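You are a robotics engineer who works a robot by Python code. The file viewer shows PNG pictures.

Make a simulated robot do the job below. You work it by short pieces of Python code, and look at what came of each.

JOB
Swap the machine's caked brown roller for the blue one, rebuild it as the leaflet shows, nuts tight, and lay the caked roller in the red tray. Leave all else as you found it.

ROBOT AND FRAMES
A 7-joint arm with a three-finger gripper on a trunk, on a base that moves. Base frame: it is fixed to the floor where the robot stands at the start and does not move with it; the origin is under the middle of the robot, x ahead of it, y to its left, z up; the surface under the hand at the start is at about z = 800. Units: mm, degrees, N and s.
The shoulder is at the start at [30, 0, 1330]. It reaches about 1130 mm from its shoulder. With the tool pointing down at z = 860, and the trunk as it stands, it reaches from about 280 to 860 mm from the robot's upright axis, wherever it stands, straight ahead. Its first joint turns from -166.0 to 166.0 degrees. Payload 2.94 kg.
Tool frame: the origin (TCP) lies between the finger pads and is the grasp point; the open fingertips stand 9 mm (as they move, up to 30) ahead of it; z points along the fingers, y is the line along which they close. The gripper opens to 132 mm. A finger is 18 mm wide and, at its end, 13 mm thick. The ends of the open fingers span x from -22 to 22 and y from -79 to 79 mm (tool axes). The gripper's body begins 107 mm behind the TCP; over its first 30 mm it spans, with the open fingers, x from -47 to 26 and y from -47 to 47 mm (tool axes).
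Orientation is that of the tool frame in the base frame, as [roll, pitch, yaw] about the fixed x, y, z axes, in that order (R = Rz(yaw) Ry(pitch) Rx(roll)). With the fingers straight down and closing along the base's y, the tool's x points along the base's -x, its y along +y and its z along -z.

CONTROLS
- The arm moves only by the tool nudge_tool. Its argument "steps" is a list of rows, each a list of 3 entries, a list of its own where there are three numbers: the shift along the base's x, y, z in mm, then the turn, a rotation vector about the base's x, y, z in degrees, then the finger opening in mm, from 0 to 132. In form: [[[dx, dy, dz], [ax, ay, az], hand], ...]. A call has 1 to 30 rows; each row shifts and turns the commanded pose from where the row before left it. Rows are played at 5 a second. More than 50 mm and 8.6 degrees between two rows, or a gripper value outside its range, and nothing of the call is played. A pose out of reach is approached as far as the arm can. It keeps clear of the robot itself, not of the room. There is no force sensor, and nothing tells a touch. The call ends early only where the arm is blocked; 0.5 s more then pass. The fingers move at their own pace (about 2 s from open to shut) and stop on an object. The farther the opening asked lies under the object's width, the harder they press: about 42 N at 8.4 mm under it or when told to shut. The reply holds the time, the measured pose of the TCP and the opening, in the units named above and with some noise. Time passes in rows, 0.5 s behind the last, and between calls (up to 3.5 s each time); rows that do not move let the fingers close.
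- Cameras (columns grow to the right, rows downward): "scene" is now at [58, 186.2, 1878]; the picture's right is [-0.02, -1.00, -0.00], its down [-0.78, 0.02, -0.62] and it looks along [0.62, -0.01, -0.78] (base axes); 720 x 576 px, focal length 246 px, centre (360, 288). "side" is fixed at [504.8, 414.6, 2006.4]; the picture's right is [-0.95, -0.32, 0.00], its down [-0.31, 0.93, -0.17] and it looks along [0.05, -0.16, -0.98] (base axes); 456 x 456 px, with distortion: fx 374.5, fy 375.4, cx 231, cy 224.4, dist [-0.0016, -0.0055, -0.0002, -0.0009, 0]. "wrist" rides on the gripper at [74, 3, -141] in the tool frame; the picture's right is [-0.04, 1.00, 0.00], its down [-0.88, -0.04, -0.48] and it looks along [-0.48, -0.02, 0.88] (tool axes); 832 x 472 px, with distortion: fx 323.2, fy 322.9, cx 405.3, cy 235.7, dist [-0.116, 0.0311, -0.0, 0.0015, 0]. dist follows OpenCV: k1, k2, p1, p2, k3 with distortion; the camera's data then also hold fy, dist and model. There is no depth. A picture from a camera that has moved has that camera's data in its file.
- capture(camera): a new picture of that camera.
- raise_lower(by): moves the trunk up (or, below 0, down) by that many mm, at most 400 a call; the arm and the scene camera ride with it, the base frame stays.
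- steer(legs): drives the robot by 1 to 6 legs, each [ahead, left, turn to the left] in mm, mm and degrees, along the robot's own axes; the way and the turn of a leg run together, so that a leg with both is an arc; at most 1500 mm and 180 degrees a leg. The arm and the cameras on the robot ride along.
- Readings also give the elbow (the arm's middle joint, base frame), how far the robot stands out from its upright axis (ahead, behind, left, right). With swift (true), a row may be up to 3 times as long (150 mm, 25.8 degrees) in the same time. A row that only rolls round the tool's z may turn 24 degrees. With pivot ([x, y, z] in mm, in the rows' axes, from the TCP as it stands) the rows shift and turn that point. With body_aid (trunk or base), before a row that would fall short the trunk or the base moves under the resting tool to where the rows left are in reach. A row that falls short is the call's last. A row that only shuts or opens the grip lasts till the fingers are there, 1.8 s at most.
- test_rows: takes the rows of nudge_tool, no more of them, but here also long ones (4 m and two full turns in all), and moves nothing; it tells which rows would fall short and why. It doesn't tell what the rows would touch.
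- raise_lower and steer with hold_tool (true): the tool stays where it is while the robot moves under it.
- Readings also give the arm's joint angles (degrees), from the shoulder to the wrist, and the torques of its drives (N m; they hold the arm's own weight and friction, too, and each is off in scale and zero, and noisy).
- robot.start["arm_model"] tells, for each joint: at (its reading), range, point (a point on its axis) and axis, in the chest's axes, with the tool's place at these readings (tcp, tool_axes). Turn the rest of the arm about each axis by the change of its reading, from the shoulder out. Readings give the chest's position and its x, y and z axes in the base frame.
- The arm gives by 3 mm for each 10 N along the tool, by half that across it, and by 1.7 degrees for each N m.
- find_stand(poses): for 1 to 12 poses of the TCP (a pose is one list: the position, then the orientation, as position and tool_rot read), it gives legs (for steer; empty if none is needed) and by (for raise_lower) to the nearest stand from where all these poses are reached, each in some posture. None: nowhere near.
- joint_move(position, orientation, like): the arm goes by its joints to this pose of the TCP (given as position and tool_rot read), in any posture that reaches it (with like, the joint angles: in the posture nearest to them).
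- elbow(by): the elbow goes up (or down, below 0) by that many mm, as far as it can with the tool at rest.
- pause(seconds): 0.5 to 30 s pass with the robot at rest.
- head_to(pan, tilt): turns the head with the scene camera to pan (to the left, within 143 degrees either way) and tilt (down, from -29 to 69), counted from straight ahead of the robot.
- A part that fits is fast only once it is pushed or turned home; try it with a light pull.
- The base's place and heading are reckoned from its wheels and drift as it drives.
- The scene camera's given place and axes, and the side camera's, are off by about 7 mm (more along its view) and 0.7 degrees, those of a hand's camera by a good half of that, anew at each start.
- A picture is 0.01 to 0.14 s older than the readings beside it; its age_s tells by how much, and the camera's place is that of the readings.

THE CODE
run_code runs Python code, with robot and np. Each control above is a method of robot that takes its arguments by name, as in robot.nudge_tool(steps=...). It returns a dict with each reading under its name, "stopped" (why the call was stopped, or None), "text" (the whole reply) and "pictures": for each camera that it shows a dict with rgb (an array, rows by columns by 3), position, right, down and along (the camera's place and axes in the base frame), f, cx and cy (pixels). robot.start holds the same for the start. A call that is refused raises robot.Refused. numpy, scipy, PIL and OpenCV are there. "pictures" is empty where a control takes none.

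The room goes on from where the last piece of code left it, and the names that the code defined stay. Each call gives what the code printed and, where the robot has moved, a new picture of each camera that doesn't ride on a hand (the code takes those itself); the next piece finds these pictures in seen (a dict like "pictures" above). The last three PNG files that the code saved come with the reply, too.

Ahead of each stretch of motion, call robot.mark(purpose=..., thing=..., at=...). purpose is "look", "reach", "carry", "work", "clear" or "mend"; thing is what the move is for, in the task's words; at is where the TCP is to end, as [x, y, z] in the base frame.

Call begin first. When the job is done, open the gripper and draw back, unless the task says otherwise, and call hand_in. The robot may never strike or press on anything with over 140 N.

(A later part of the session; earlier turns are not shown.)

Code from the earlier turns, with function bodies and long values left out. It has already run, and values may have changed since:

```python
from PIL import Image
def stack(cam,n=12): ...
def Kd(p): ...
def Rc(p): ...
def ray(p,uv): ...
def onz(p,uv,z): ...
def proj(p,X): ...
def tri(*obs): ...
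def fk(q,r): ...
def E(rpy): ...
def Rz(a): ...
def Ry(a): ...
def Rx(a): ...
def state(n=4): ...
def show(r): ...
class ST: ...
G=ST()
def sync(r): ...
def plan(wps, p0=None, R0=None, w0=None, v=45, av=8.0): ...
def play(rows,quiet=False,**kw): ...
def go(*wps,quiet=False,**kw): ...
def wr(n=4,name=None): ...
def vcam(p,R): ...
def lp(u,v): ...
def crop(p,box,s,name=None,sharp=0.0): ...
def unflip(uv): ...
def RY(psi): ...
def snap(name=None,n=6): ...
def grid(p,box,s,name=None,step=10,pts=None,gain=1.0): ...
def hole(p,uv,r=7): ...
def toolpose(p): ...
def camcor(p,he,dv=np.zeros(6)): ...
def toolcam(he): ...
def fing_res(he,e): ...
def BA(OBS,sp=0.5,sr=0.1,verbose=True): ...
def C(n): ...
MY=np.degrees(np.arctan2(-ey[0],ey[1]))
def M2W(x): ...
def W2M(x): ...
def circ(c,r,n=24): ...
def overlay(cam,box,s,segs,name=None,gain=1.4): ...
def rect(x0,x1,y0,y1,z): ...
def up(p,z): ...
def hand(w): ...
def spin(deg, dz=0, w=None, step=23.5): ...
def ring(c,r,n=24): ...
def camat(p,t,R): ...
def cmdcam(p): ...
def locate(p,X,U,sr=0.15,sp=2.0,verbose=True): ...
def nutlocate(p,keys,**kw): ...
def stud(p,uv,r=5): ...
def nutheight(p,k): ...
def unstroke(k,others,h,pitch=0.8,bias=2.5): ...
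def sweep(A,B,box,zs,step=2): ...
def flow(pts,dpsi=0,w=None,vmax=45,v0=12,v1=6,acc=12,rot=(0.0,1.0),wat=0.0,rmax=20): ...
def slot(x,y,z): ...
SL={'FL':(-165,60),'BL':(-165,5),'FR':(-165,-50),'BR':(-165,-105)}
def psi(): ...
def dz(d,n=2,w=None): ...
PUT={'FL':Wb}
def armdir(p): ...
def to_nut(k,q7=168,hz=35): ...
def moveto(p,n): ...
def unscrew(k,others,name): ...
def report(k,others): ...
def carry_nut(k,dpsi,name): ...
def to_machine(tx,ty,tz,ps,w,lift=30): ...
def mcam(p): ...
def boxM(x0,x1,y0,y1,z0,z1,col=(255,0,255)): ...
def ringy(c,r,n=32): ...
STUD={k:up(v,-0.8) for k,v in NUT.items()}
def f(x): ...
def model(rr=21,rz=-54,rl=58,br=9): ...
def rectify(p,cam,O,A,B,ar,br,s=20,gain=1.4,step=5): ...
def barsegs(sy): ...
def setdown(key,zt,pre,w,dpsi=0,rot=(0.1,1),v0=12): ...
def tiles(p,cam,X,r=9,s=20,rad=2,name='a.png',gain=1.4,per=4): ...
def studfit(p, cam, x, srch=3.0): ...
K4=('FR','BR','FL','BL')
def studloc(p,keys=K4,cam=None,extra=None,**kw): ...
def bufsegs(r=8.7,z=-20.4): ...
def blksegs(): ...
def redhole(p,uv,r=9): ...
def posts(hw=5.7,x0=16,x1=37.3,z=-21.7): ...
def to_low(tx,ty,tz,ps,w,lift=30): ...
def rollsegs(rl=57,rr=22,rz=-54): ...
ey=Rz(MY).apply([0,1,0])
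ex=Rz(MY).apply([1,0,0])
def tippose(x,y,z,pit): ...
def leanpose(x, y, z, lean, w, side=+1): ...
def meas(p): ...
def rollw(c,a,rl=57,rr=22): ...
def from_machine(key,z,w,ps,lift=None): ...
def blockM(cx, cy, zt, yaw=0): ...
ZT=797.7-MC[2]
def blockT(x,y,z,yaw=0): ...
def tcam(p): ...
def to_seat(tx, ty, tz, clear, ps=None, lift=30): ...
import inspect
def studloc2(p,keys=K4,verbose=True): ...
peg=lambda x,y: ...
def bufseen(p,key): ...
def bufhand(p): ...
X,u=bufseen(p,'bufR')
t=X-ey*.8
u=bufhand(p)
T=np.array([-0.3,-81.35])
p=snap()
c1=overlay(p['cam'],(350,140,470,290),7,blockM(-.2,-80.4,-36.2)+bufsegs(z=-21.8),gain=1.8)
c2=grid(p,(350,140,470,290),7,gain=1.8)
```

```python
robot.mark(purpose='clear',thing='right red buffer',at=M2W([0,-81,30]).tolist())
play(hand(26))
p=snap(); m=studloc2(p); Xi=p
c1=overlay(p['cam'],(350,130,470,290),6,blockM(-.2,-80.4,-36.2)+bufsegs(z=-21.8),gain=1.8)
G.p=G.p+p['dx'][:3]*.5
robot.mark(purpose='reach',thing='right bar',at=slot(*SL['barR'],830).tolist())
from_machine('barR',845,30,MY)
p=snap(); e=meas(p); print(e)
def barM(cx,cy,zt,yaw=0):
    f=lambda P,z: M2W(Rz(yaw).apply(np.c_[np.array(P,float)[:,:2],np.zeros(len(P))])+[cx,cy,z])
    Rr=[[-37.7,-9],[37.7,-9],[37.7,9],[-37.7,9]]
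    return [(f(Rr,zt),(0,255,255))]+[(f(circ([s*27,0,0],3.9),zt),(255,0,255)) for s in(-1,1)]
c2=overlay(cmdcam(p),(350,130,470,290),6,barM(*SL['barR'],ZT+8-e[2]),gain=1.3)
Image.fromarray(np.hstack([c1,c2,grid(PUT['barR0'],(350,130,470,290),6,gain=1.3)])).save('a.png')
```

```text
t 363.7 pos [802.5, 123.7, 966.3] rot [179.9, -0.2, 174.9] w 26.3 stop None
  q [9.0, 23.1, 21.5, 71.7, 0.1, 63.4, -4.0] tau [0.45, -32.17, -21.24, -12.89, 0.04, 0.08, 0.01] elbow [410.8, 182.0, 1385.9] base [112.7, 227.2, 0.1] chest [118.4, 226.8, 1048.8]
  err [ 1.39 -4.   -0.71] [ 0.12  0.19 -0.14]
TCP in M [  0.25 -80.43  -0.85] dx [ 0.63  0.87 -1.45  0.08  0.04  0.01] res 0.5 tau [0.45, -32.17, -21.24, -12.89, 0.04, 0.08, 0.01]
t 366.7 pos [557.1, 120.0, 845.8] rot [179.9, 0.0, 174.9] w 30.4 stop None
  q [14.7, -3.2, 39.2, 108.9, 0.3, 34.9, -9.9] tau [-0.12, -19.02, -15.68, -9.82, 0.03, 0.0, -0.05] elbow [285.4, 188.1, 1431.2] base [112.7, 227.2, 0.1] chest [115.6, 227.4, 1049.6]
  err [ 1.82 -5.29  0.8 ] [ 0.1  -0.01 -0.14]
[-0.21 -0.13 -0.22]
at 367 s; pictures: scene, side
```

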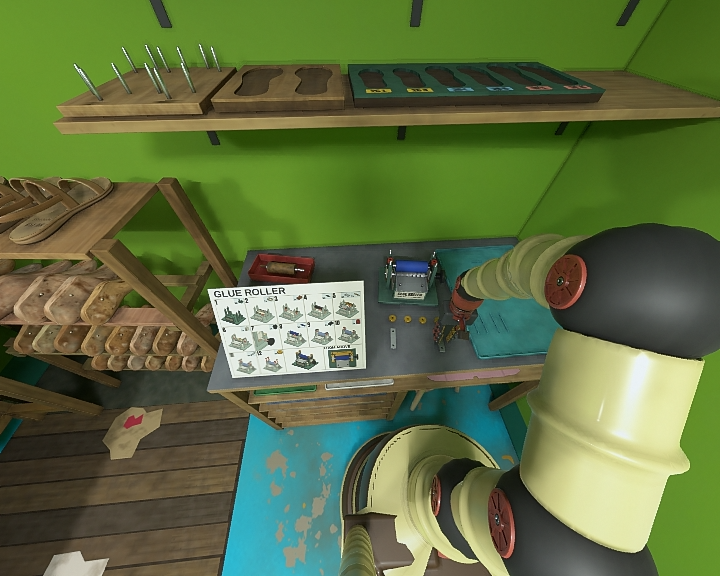

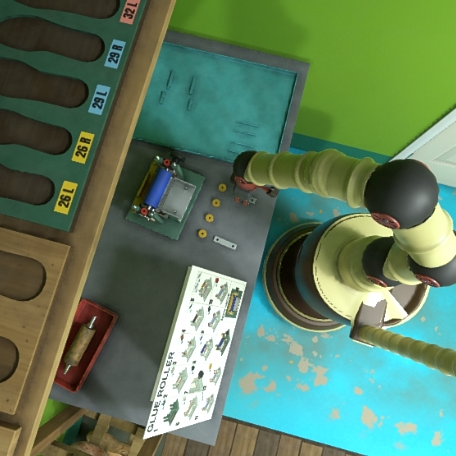

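```python
Image.fromarray(c1).save('c.png'); Image.fromarray(np.hstack([c2,grid(PUT['barR0'],(350,130,470,290),6,gain=1.3)])).save('d.png')
```

```text
at 367 s; pictures: c.png, d.png
```

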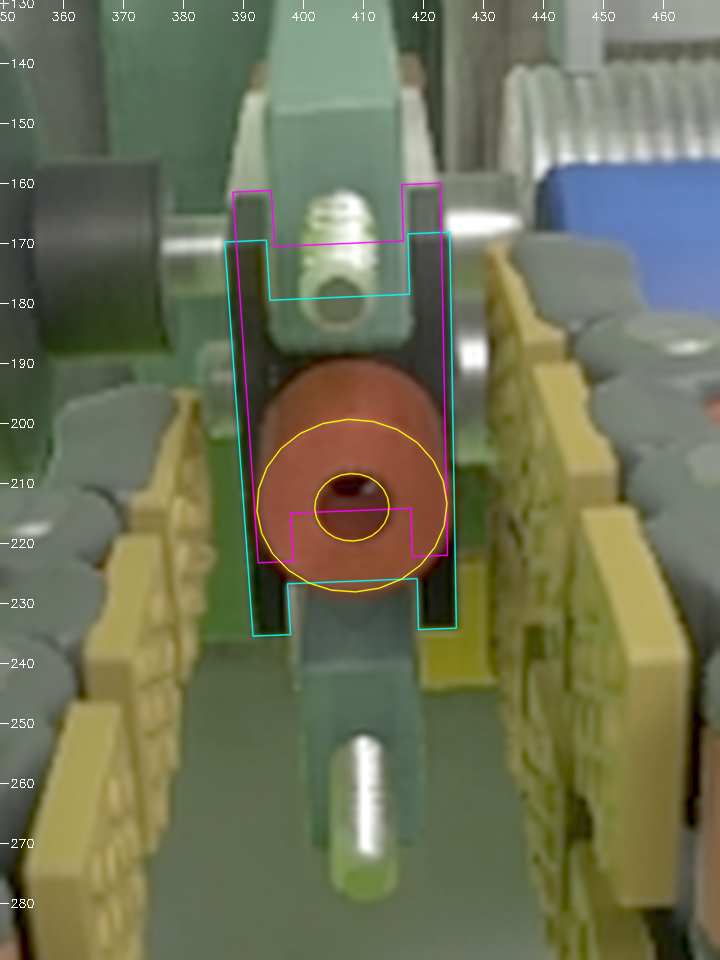

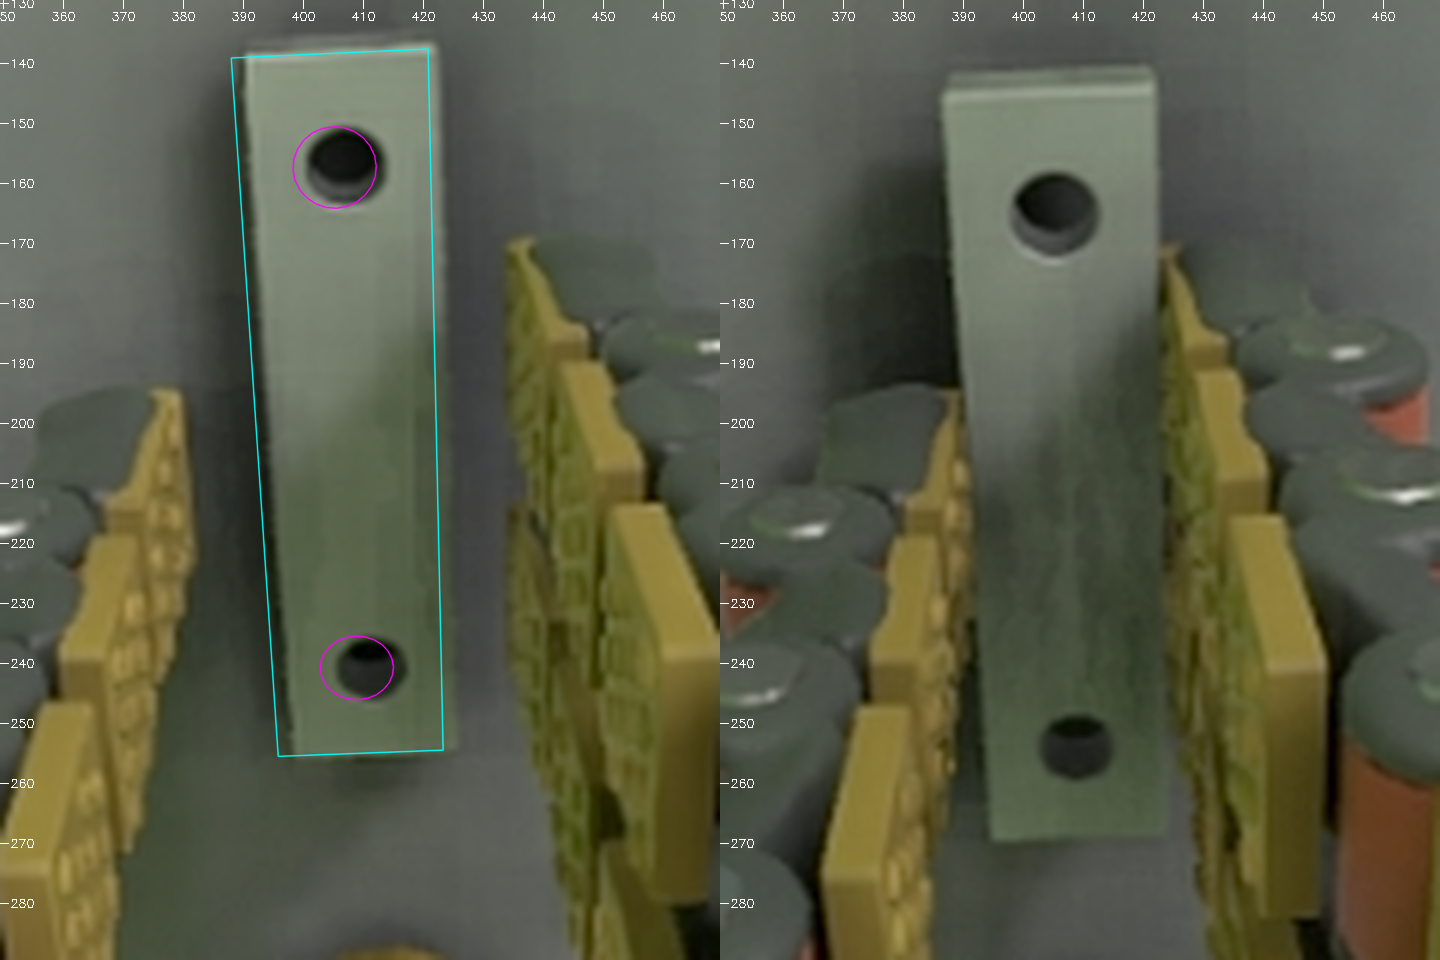

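```python
t=G.p+ey*1.3; t[2]=829.8
play(flow([t],v0=8,v1=4)+hand(8))
p=snap(); Xh=p; print(meas(p))
def barT(x,y,z,yaw=0):
    f=lambda P,zz: Rz(yaw).apply(np.c_[np.array(P,float)[:,:2],np.zeros(len(P))])+[x,y,zz]
    Rr=[[-37.7,-9],[37.7,-9],[37.7,9],[-37.7,9]]
    return [(f(Rr,z),(0,255,255))]+[(f(circ([s*27,0,0],3.9),z),(255,0,255)) for s in(-1,1)]
c0=overlay(tcam(p),(370,130,445,290),6,barT(0,0,24),gain=1.3)
robot.mark(purpose='carry',thing='right bar',at=M2W([0,-80,11]).tolist())
to_seat(-0.5,-80,36,44)
p=snap(); cam=mcam(p); print(meas(p))
c1=overlay(tcam(p),(370,130,445,290),6,barT(0,0,24),gain=1.5)
c2=overlay(cam,(370,130,445,290),6,[(circ(STUD[k],2),(255,255,0)) for k in K4],gain=1.5)
Image.fromarray(np.hstack([c0,c1,c2])).save('c.png'); Image.fromarray(p['rgb']).save('d.png')
```

```text
t 368.6 pos [555.5, 121.5, 830.6] rot [179.9, -0.1, 174.9] w 18.3 stop None
  q [14.4, -2.0, 40.1, 108.6, 0.3, 33.2, -9.6] tau [0.07, -19.24, -16.16, -9.24, 0.0, -0.01, -0.05] elbow [298.7, 185.2, 1422.7] base [112.7, 227.2, 0.1] chest [115.6, 227.4, 1049.6]
  err [ 0.1  -5.09  0.8 ] [ 0.11  0.09 -0.14]
[-1.42  0.12  0.75]
t 371.6 pos [801.7, 124.6, 1002.8] rot [179.9, -0.1, 174.9] w 18.3 stop None
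  q [8.9, 22.0, 19.8, 70.7, 0.2, 67.1, -3.9] tau [0.15, -31.76, -21.22, -13.64, 0.08, -0.11, 0.04] elbow [404.8, 186.3, 1397.6] base [112.7, 227.2, 0.1] chest [117.5, 226.9, 1047.5]
  err [ 0.67 -4.46  0.39] [ 0.11  0.09 -0.14]
[0.01 0.69 0.76]
at 372 s; pictures: scene, side, c.png, d.png
```

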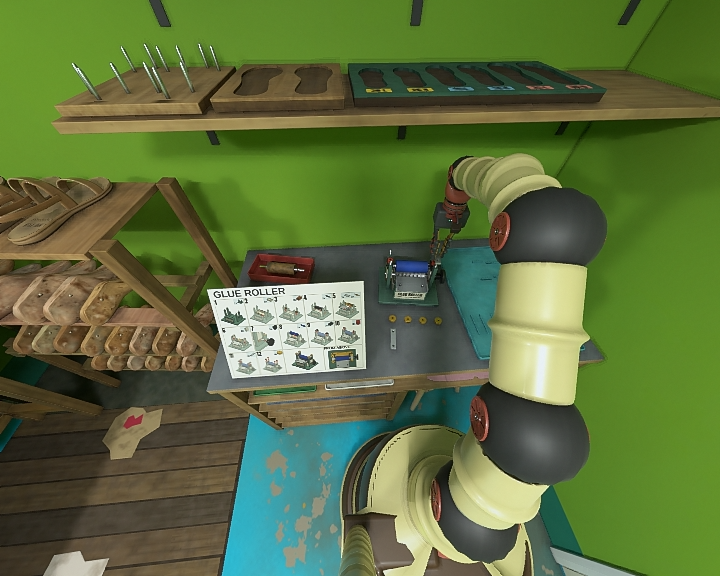

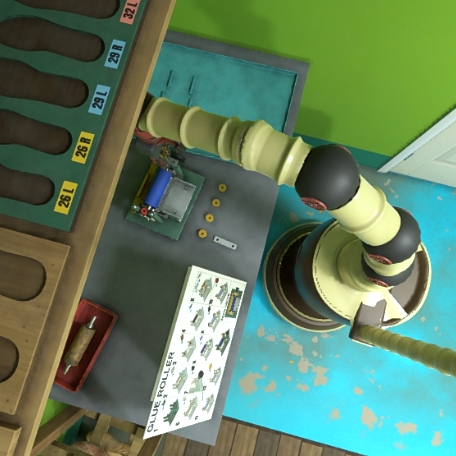

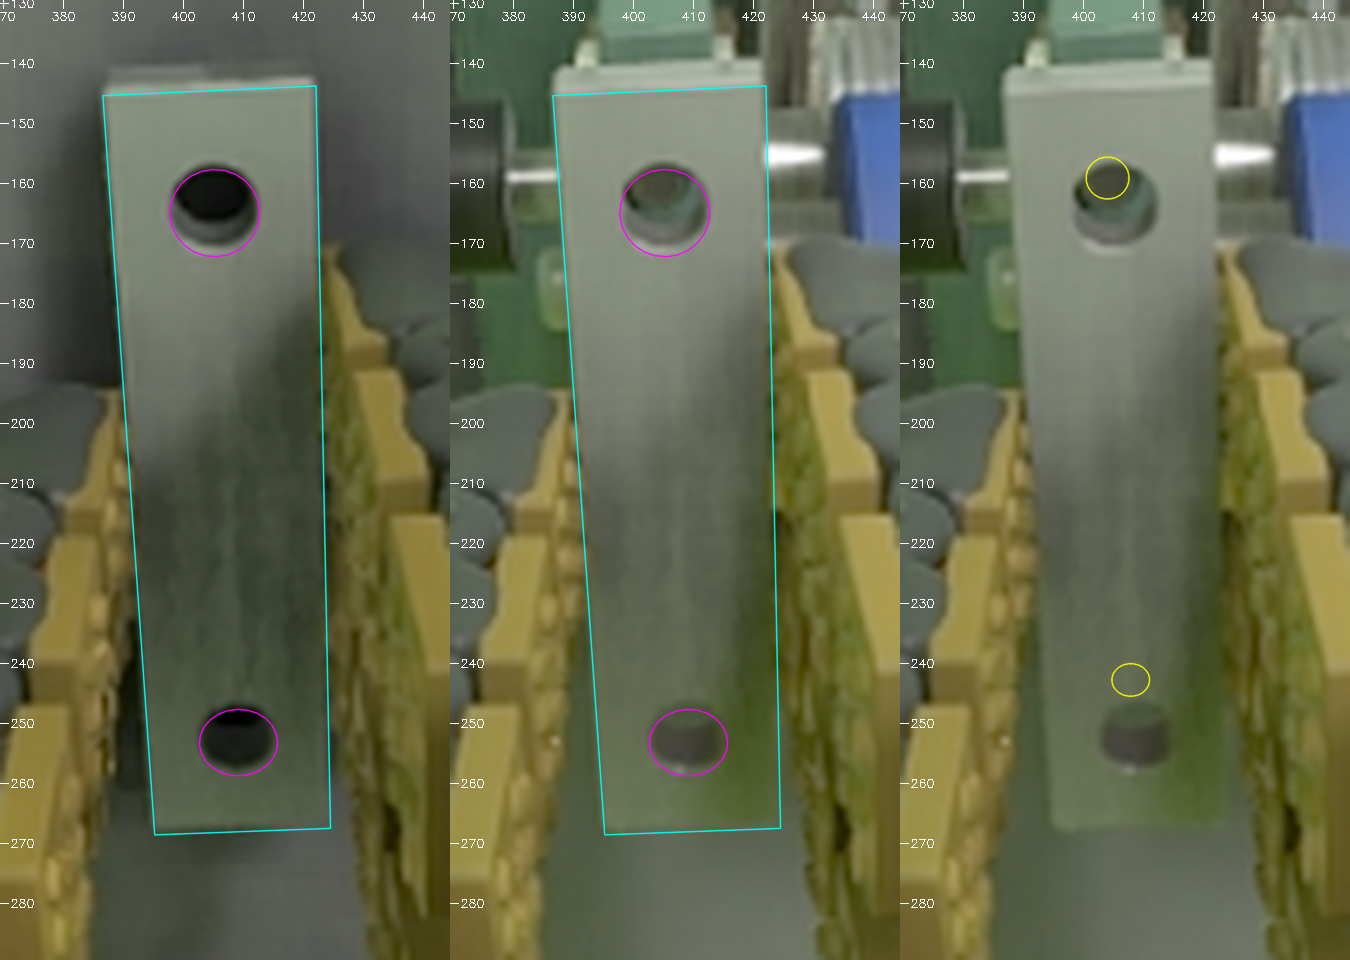

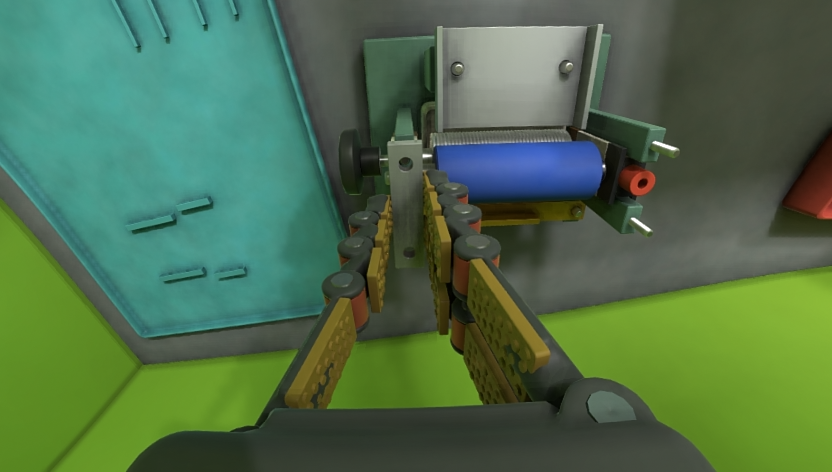

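```python
m=studloc2(p,['FL','BL'])
c1=overlay(p['cam'],(390,148,420,178),25,[(circ(STUD[k],2),(255,255,0)) for k in K4],gain=1.6)
c2=overlay(tcam(p),(390,148,420,178),25,barT(0.2,-.1,24.8),gain=1.6)
Image.fromarray(np.hstack([c1,c2])).save('c.png')
```

```text
TCP in M [ -0.62 -78.97  35.35] dx [-0.03  1.04 -0.65 -0.01 -0.    0.02] res 0.11 tau [0.15, -31.76, -21.22, -13.64, 0.08, -0.11, 0.04]
at 372 s; pictures: c.png
```

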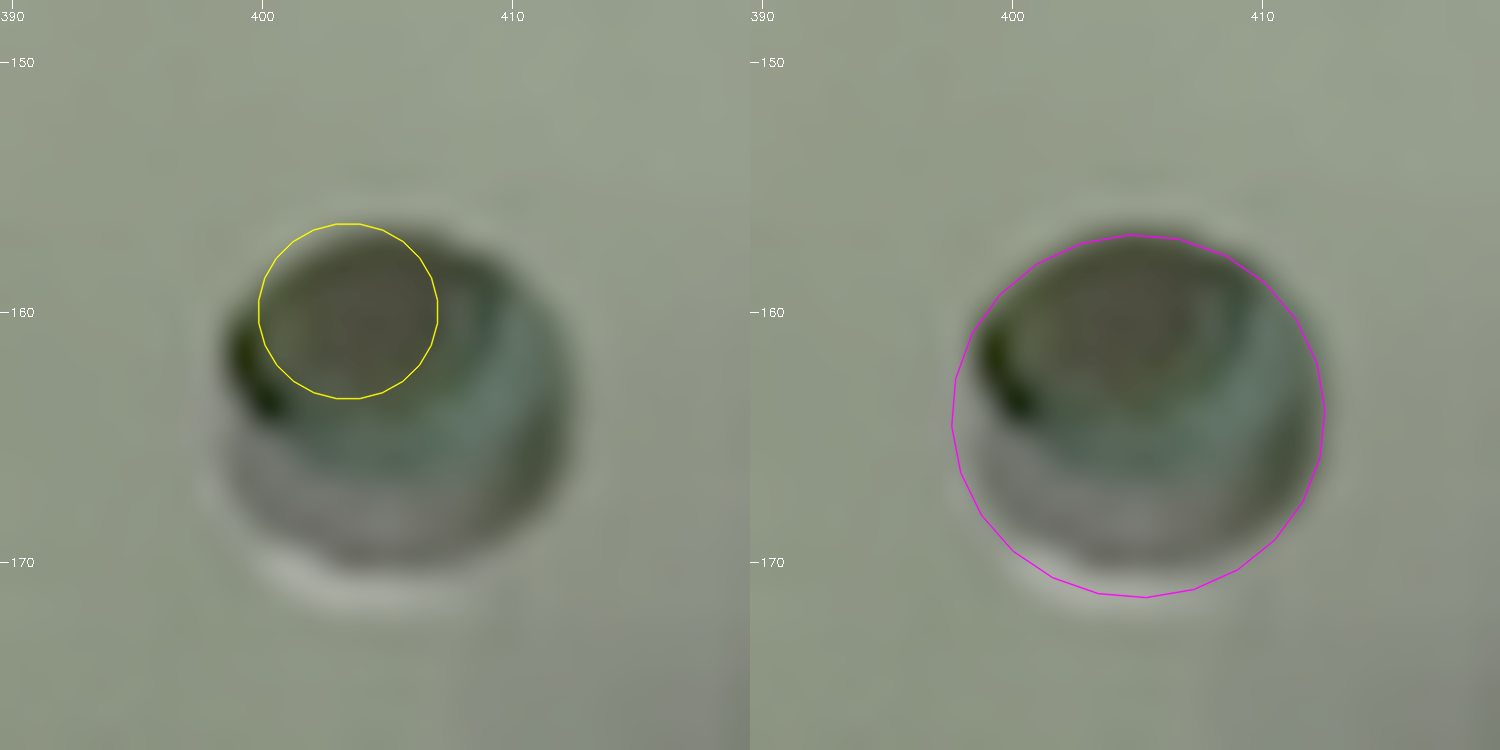

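```python
G.p=G.p+p['dx'][:3]*[1,.85,.7]
T=np.array([0.25,-79.9])
play(moveto(M2W([*T,33.5]),1)+dz(-6,3))
p=snap(); m=studloc2(p,['FL','BL'])
c1=overlay(p['cam'],(370,130,445,290),6,[(circ(STUD[k],2),(255,255,0)) for k in K4],gain=1.6)
c2=overlay(tcam(p),(370,130,445,290),6,barT(0.2,-.1,24.8),gain=1.6)
Image.fromarray(np.hstack([c1,c2])).save('c.png')
```

```text
t 372.7 pos [803.8, 125.2, 995.0] rot [179.9, -0.1, 174.9] w 18.3 stop None
  q [9.0, 22.4, 20.1, 70.7, 0.1, 66.5, -4.0] tau [0.11, -32.78, -21.13, -13.44, 0.04, 0.0, -0.02] elbow [407.7, 185.3, 1394.4] base [112.7, 227.2, 0.1] chest [117.8, 226.9, 1047.5]
  err [ 2.01 -3.9   1.09] [ 0.11  0.09 -0.14]
TCP in M [  1.2  -80.08  28.75] dx [ 0.93 -0.26  1.25  0.02  0.02 -0.05] res 0.13 tau [0.11, -32.78, -21.13, -13.44, 0.04, 0.0, -0.02]
at 373 s; pictures: scene, side, c.png
```

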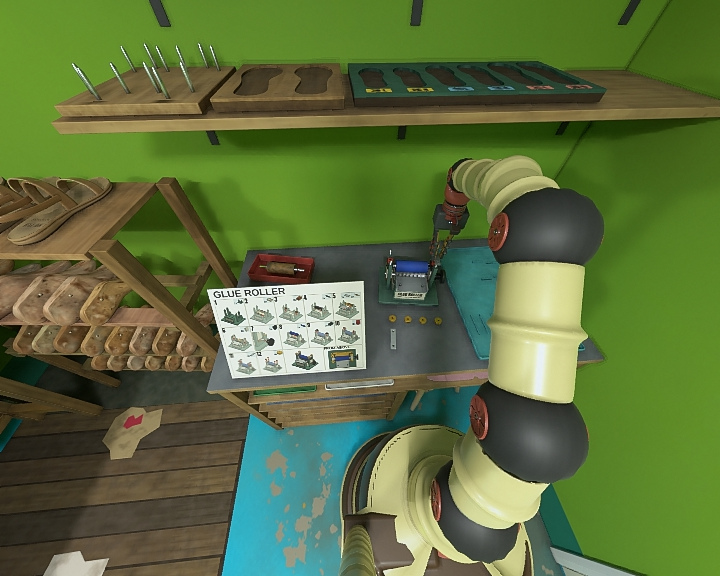

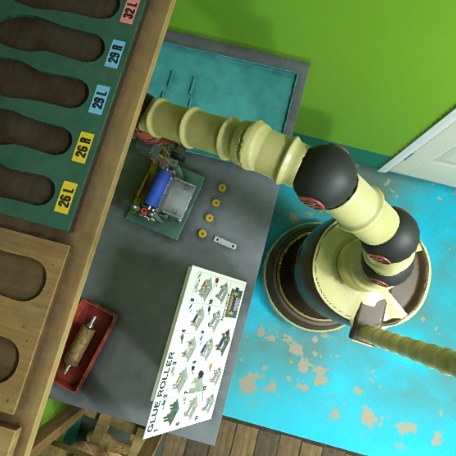

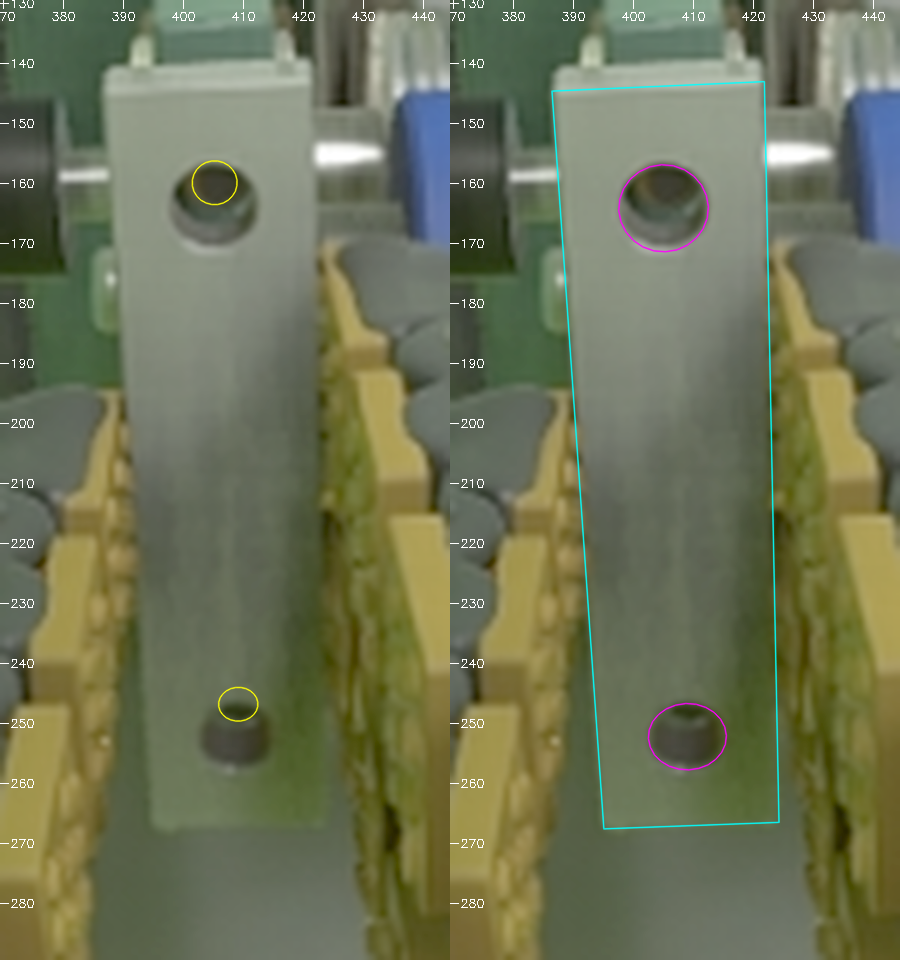

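```python
G.p=G.p+p['dx'][:3]*[.8,.7,.9]
play(flow([M2W([*T,24]),M2W([*T,12])],v0=5,v1=3,vmax=8))
p=snap(); m=studloc2(p)
c1=overlay(p['cam'],(370,130,445,290),6,[(circ(STUD[k],2),(255,255,0)) for k in K4]+barM(0,-80,-12.8),gain=1.6)
c2=overlay(tcam(p),(370,130,445,290),6,barT(0.2,-.1,24.8),gain=1.6)
Image.fromarray(np.hstack([c1,c2])).save('c.png')
```

```text
t 373.6 pos [801.7, 123.5, 979.2] rot [179.9, -0.1, 174.9] w 18.3 stop None
  q [9.0, 22.6, 21.0, 71.5, 0.1, 64.6, -4.0] tau [0.27, -31.76, -20.95, -12.98, -0.02, 0.01, 0.09] elbow [409.8, 186.0, 1387.9] base [112.7, 227.2, 0.1] chest [117.7, 226.9, 1047.5]
  err [-0.09 -5.6   0.79] [ 0.11  0.09 -0.14]
TCP in M [ -0.39 -80.75  11.72] dx [-0.71 -0.79 -0.28  0.05  0.02 -0.02] res 0.48 tau [0.27, -31.76, -20.95, -12.98, -0.02, 0.01, 0.09]
at 374 s; pictures: scene, side, c.png
```

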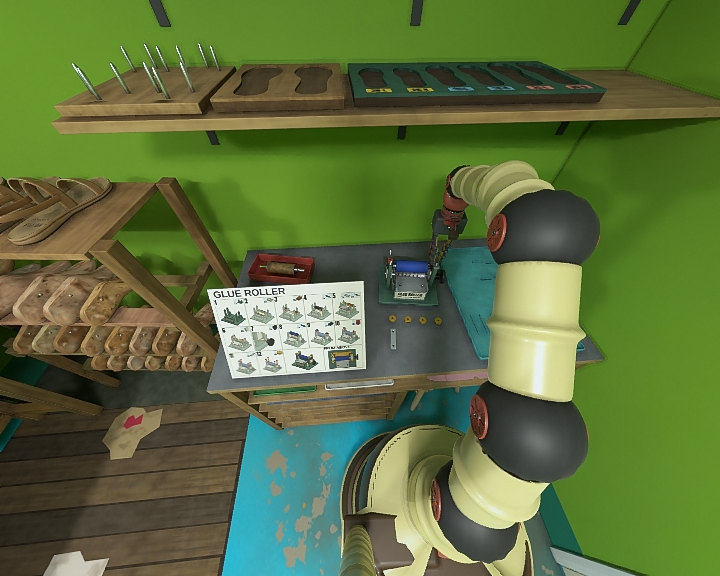

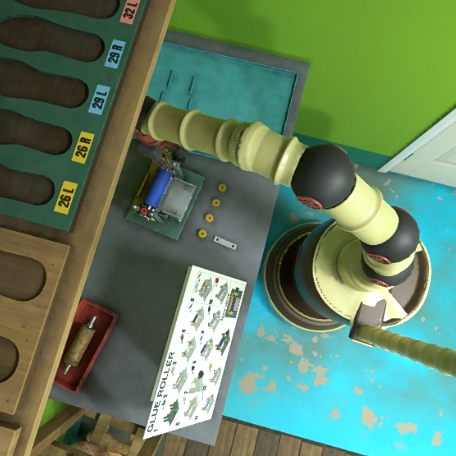

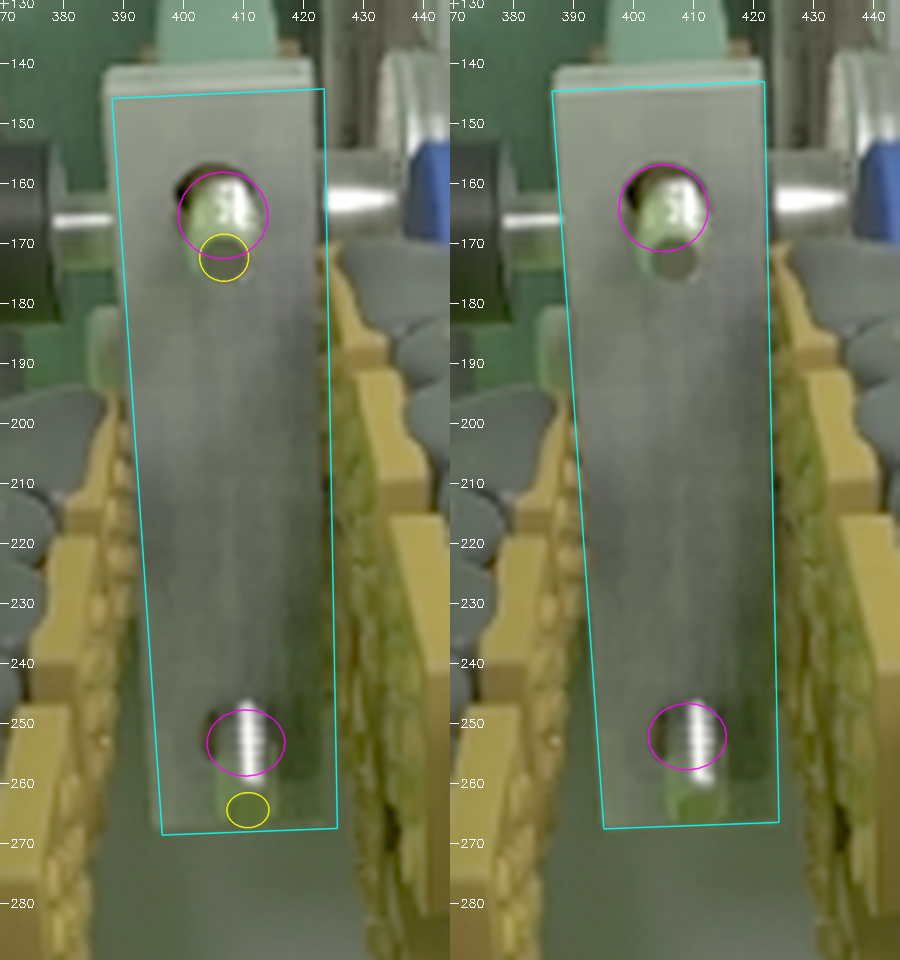

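```python
robot.mark(purpose='clear',thing='right bar',at=M2W([0,-80,32]).tolist())
G.p=G.p+p['dx'][:3]*.7
play(moveto(M2W([*T,11.1]),1)+hand(28))
p=snap(); m=studloc2(p); Xi=p
c1=overlay(p['cam'],(370,130,445,290),6,barM(0,-80,-13.7),gain=1.6)
G.p=G.p+p['dx'][:3]*.5
robot.mark(purpose='reach',thing='left bar',at=slot(*SL['barL'],830).tolist())
from_machine('barL',845,30,MY)
p=snap(); e=meas(p); print(e)
c2=overlay(cmdcam(p),(370,130,445,290),6,barM(*SL['barL'],ZT+8-e[2]),gain=1.3)
Image.fromarray(np.hstack([c1,c2])).save('c.png')
```

```text
t 374.5 pos [803.3, 125.0, 978.7] rot [-180.0, -0.2, 174.9] w 28.0 stop None
  q [9.0, 22.7, 21.0, 71.4, 0.1, 64.6, -4.0] tau [1.08, -32.25, -21.24, -13.19, -0.01, 0.07, -0.02] elbow [409.8, 186.0, 1387.9] base [112.7, 227.2, 0.1] chest [117.6, 227.0, 1047.5]
  err [ 1.51 -4.1   1.19] [ 0.02  0.2  -0.14]
TCP in M [ -0.58 -80.4   11.29] dx [-0.87 -0.43  0.19 -0.09 -0.03 -0.11] res 0.56 tau [1.08, -32.25, -21.24, -13.19, -0.01, 0.07, -0.02]
t 378.1 pos [571.5, 284.6, 844.3] rot [-179.9, 0.2, 174.9] w 30.3 stop None
  q [-7.6, -2.5, 39.0, 108.2, -0.2, 34.9, 12.8] tau [0.17, -18.34, -16.21, -9.75, 0.14, 0.03, 0.05] elbow [297.7, 247.0, 1429.4] base [112.7, 227.2, 0.1] chest [115.9, 227.3, 1047.7]
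  err [ 1.95 -5.08 -0.7 ] [-0.12 -0.19 -0.14]
[ 0.64 -0.09 -1.  ]
at 378 s; pictures: scene, side, c.png
```

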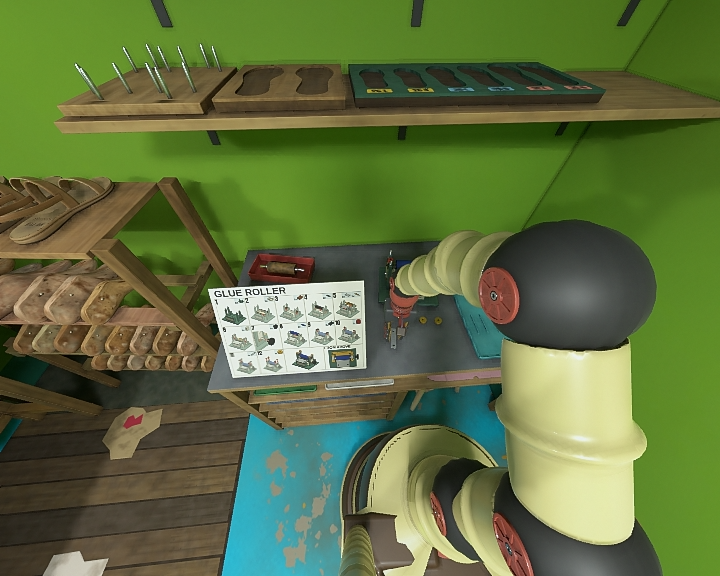

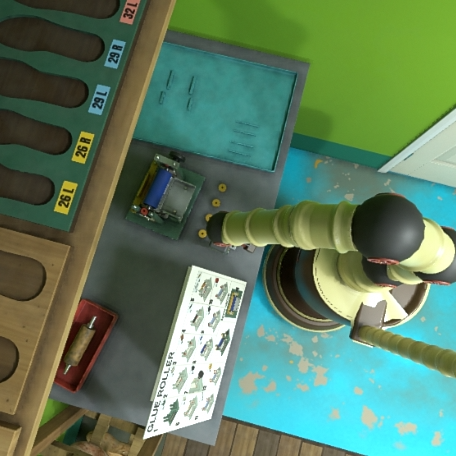

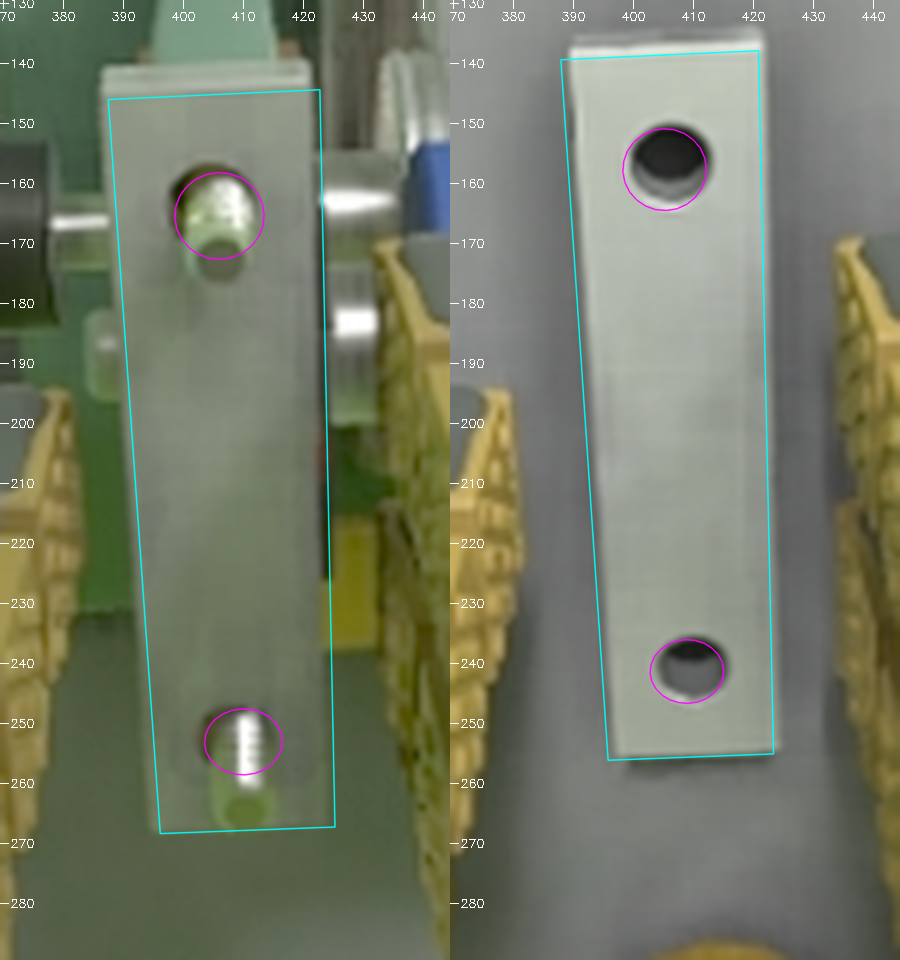

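```python
G.p=G.p+[0,0,-.5]
t=G.p+ey*.7-ex*.5; t[2]=829.8
play(flow([t],v0=8,v1=4)+hand(8))
p=snap(); Xh=p; print(meas(p))
robot.mark(purpose='carry',thing='left bar',at=M2W([0,80,11]).tolist())
to_seat(0,80,36,44)
p=snap(); m=studloc2(p,['FR','BR'])
c1=overlay(tcam(p),(370,130,445,290),6,barT(0,0,24.5),gain=1.5)
c2=overlay(p['cam'],(370,130,445,290),6,[(circ(STUD[k],2),(255,255,0)) for k in K4],gain=1.5)
c3=overlay(p['cam'],(110,130,270,290),6,[(circ(STUD[k],2),(255,255,0)) for k in K4]+barM(0,-80,-13.2),gain=1.5)
Image.fromarray(np.hstack([c1,c2,c3])).save('c.png')
```

```text
t 379.9 pos [571.4, 286.5, 829.5] rot [179.6, 0.0, 174.9] w 18.1 stop None
  q [-7.5, -1.3, 40.0, 107.9, 0.6, 33.2, 12.1] tau [0.08, -19.87, -16.05, -9.1, 0.05, 0.0, -0.02] elbow [308.0, 248.9, 1420.6] base [112.7, 227.2, 0.1] chest [116.0, 227.3, 1047.7]
  err [ 2.29 -3.92 -0.3 ] [ 0.4  -0.04 -0.14]
[ 0.58  0.58 -0.45]
t 383.7 pos [815.8, 283.5, 1003.7] rot [179.6, 0.0, 174.9] w 18.1 stop None
  q [-4.6, 23.3, 19.3, 69.2, 0.4, 67.8, 9.5] tau [0.82, -31.45, -21.29, -14.02, 0.04, 0.03, 0.08] elbow [411.9, 249.9, 1392.0] base [112.7, 227.2, 0.1] chest [118.5, 230.0, 1047.7]
  err [ 0.44 -4.92  1.29] [ 0.4  -0.04 -0.14]
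TCP in M [-1.6  79.77 35.84] dx [-1.61 -0.09 -0.16  0.01  0.06  0.03] res 0.26 tau [0.82, -31.45, -21.29, -14.02, 0.04, 0.03, 0.08]
at 384 s; pictures: scene, side, c.png
```

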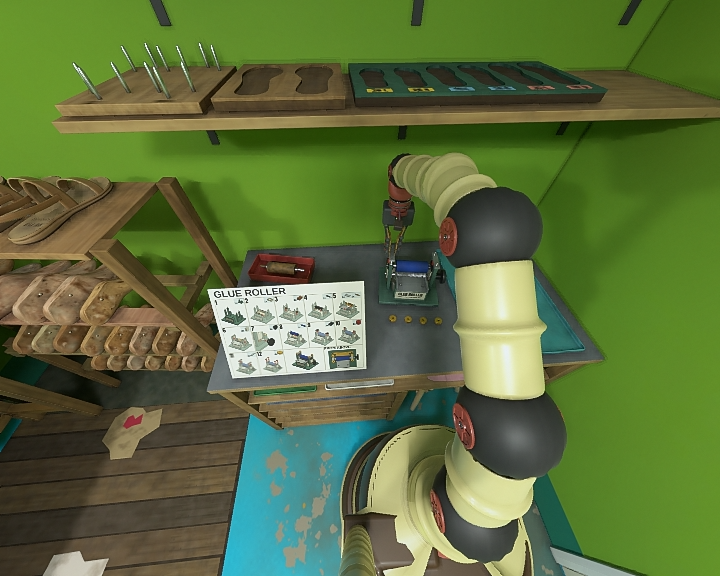

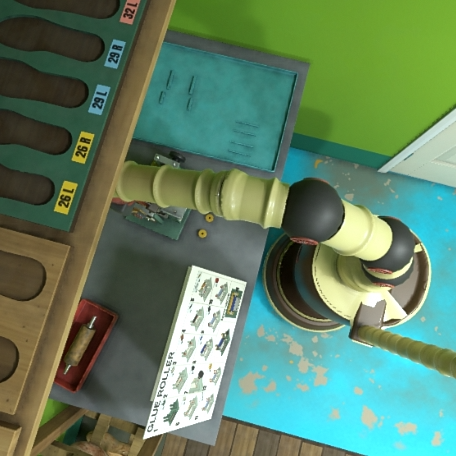

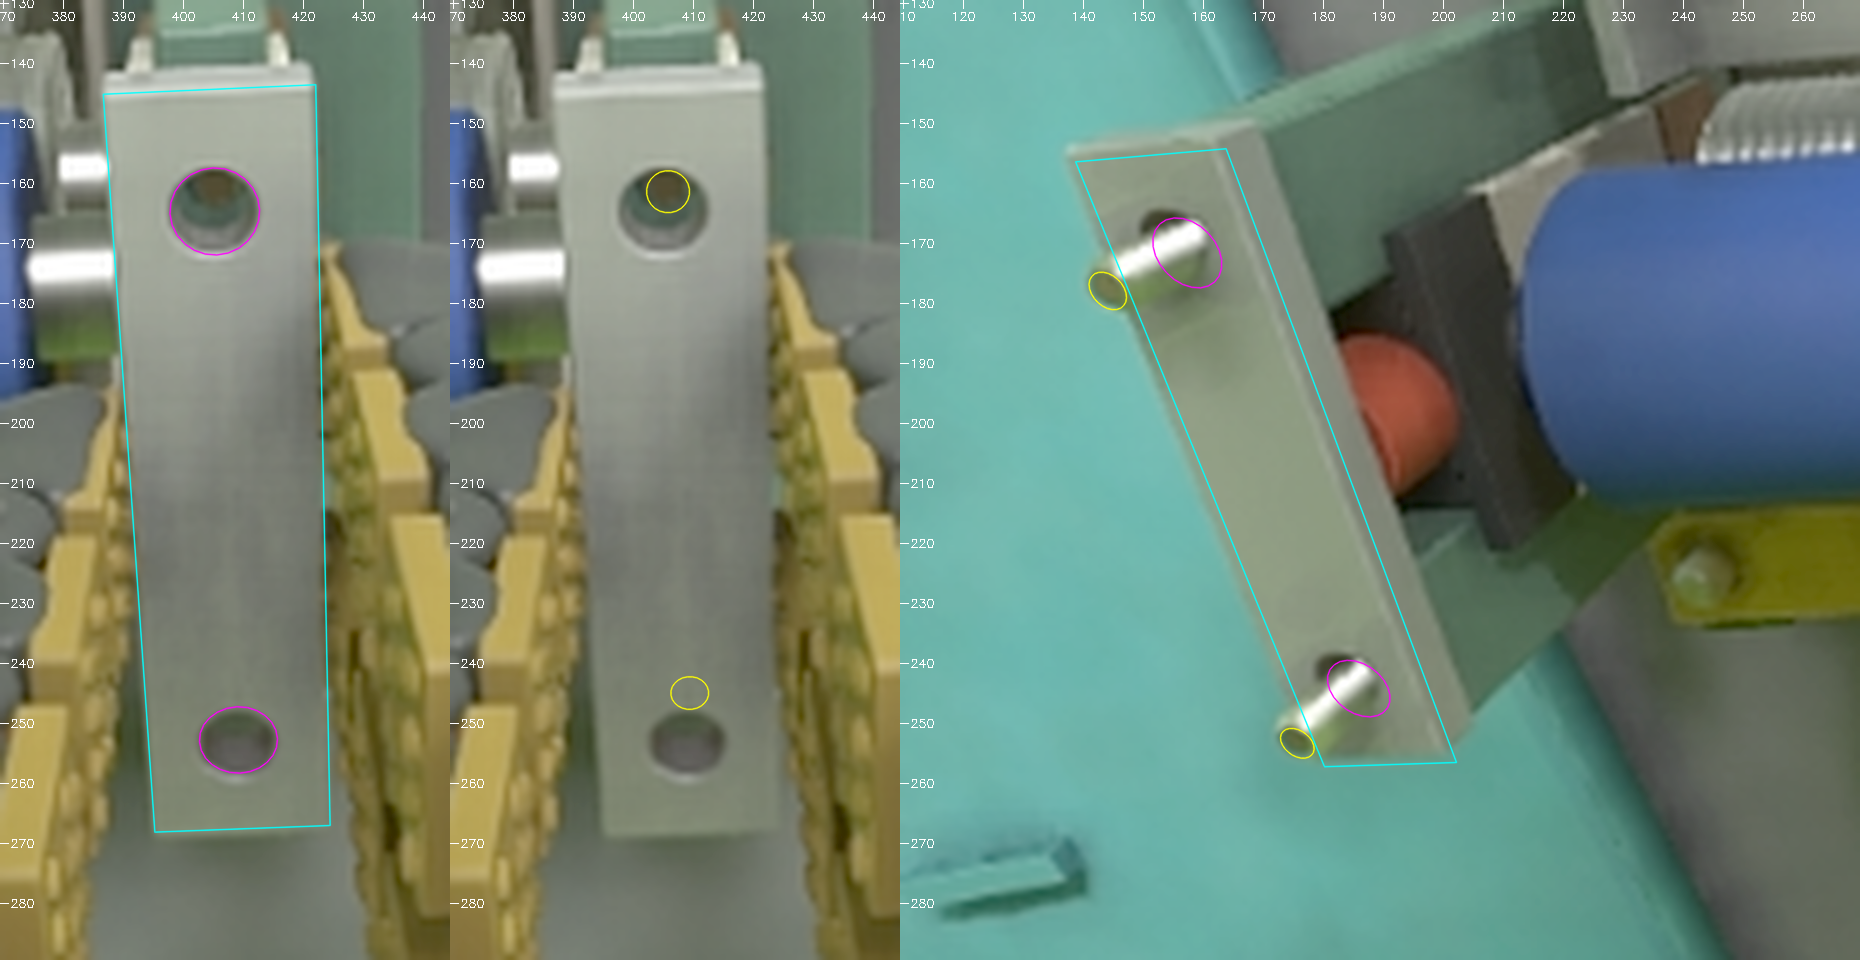

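```python
G.p=M2W([-1.2,80.0,35.9])
T=np.array([0.0,80.0])
play(moveto(M2W([*T,33]),1)+dz(-6,3))
p=snap(); m=studloc2(p,['FR','BR'])
if m[2]<29 and G.r['joint torques'][1]<-29.5:
    G.p=G.p+p['dx'][:3]*[.6,.5,.7]
    play(flow([M2W([*T,22]),M2W([*T,11.2])],v0=5,v1=3,vmax=8))
    p=snap(); m=studloc2(p)
c1=overlay(p['cam'],(370,130,445,290),6,[(circ(STUD[k],2),(255,255,0)) for k in K4]+barM(0,80,-13.2),gain=1.6)
c2=overlay(tcam(p),(370,130,445,290),6,barT(0,0,24),gain=1.6)
Image.fromarray(np.hstack([c1,c2])).save('c.png')
```

```text
t 384.8 pos [817.2, 283.2, 994.8] rot [179.6, 0.0, 174.9] w 18.1 stop None
  q [-4.6, 23.6, 19.7, 69.5, 0.3, 66.9, 9.5] tau [0.19, -32.58, -21.29, -13.71, 0.05, 0.01, 0.06] elbow [413.8, 250.5, 1389.8] base [112.7, 227.2, 0.1] chest [118.6, 230.0, 1047.7]
  err [ 1.84 -5.22  1.39] [ 0.4  -0.04 -0.14]
TCP in M [-0.5  79.72 26.33] dx [-0.53 -0.24 -0.67  0.01  0.03  0.01] res 0.12 tau [0.19, -32.58, -21.29, -13.71, 0.05, 0.01, 0.06]
t 385.8 pos [816.7, 284.0, 977.5] rot [179.6, 0.0, 174.9] w 18.1 stop None
  q [-4.6, 24.0, 20.5, 69.9, 0.4, 65.3, 9.5] tau [0.7, -32.99, -21.29, -13.95, 0.04, 0.1, -0.05] elbow [417.0, 249.0, 1383.5] base [112.7, 227.2, 0.1] chest [118.6, 230.0, 1047.7]
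  err [ 1.34 -4.42 -0.11] [ 0.4  -0.04 -0.14]
TCP in M [-0.27 79.88 11.58] dx [-0.28 -0.1   0.38  0.19  0.04 -0.05] res 0.76 tau [0.7, -32.99, -21.29, -13.95, 0.04, 0.1, -0.05]
at 386 s; pictures: scene, side, c.png
```

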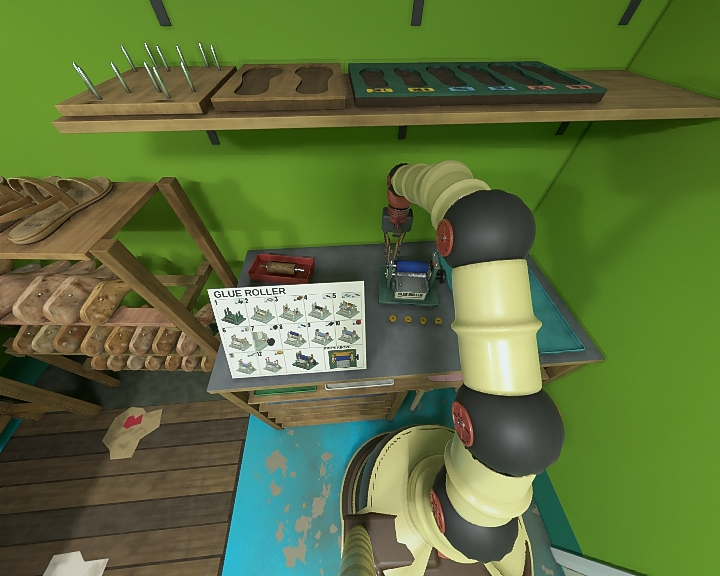

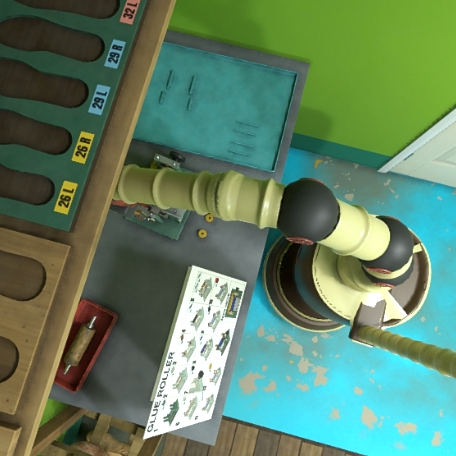

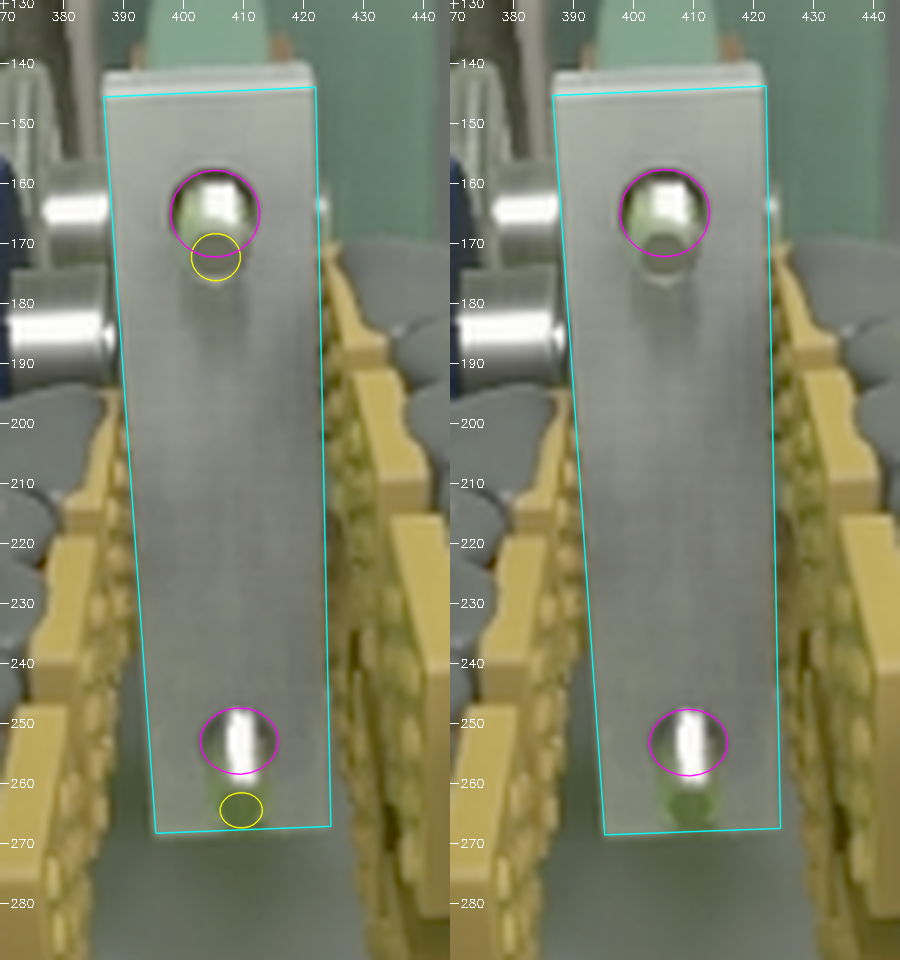

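```python
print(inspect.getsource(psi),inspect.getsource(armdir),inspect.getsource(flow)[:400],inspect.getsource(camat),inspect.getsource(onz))
for k in ['FL','BL','FR','BR']:
    q=PUT[k]; print(k,W2M(q['cmd'][0]),q['cmd'][0][2],q['r']['tool_rot'],q['r']['joint angles'][6],q['r']['gripper_width'])
for i,r in enumerate(G.log):
    if 'joint torques' in r and abs(r['joint torques'][6])>.2: print(i,r.get('time'),r['joint angles'][6],r['joint torques'][6],r['gripper_width'])
Image.fromarray(np.hstack([grid(PUT[k],(370,170,450,260),5,gain=1.2) for k in ['FL','BL','FR','BR']])).save('c.png')
```

```text
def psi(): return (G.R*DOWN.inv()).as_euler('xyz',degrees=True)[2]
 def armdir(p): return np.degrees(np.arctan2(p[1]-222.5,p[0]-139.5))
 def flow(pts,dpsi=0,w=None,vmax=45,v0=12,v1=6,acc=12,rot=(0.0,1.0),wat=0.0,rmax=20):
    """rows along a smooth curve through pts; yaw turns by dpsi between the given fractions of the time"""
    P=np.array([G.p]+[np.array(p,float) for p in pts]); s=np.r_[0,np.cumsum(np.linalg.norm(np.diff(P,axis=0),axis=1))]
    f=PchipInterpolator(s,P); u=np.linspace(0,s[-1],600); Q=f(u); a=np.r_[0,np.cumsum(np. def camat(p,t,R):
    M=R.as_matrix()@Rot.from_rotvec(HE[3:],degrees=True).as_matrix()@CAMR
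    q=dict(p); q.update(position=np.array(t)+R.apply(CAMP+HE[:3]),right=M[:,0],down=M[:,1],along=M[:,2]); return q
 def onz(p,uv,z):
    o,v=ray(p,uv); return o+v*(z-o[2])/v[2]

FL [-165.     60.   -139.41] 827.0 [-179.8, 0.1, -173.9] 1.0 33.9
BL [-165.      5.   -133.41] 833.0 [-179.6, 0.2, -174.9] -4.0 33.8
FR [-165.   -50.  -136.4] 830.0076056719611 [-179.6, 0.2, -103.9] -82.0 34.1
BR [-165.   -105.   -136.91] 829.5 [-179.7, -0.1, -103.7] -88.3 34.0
at 386 s; pictures: c.png
```

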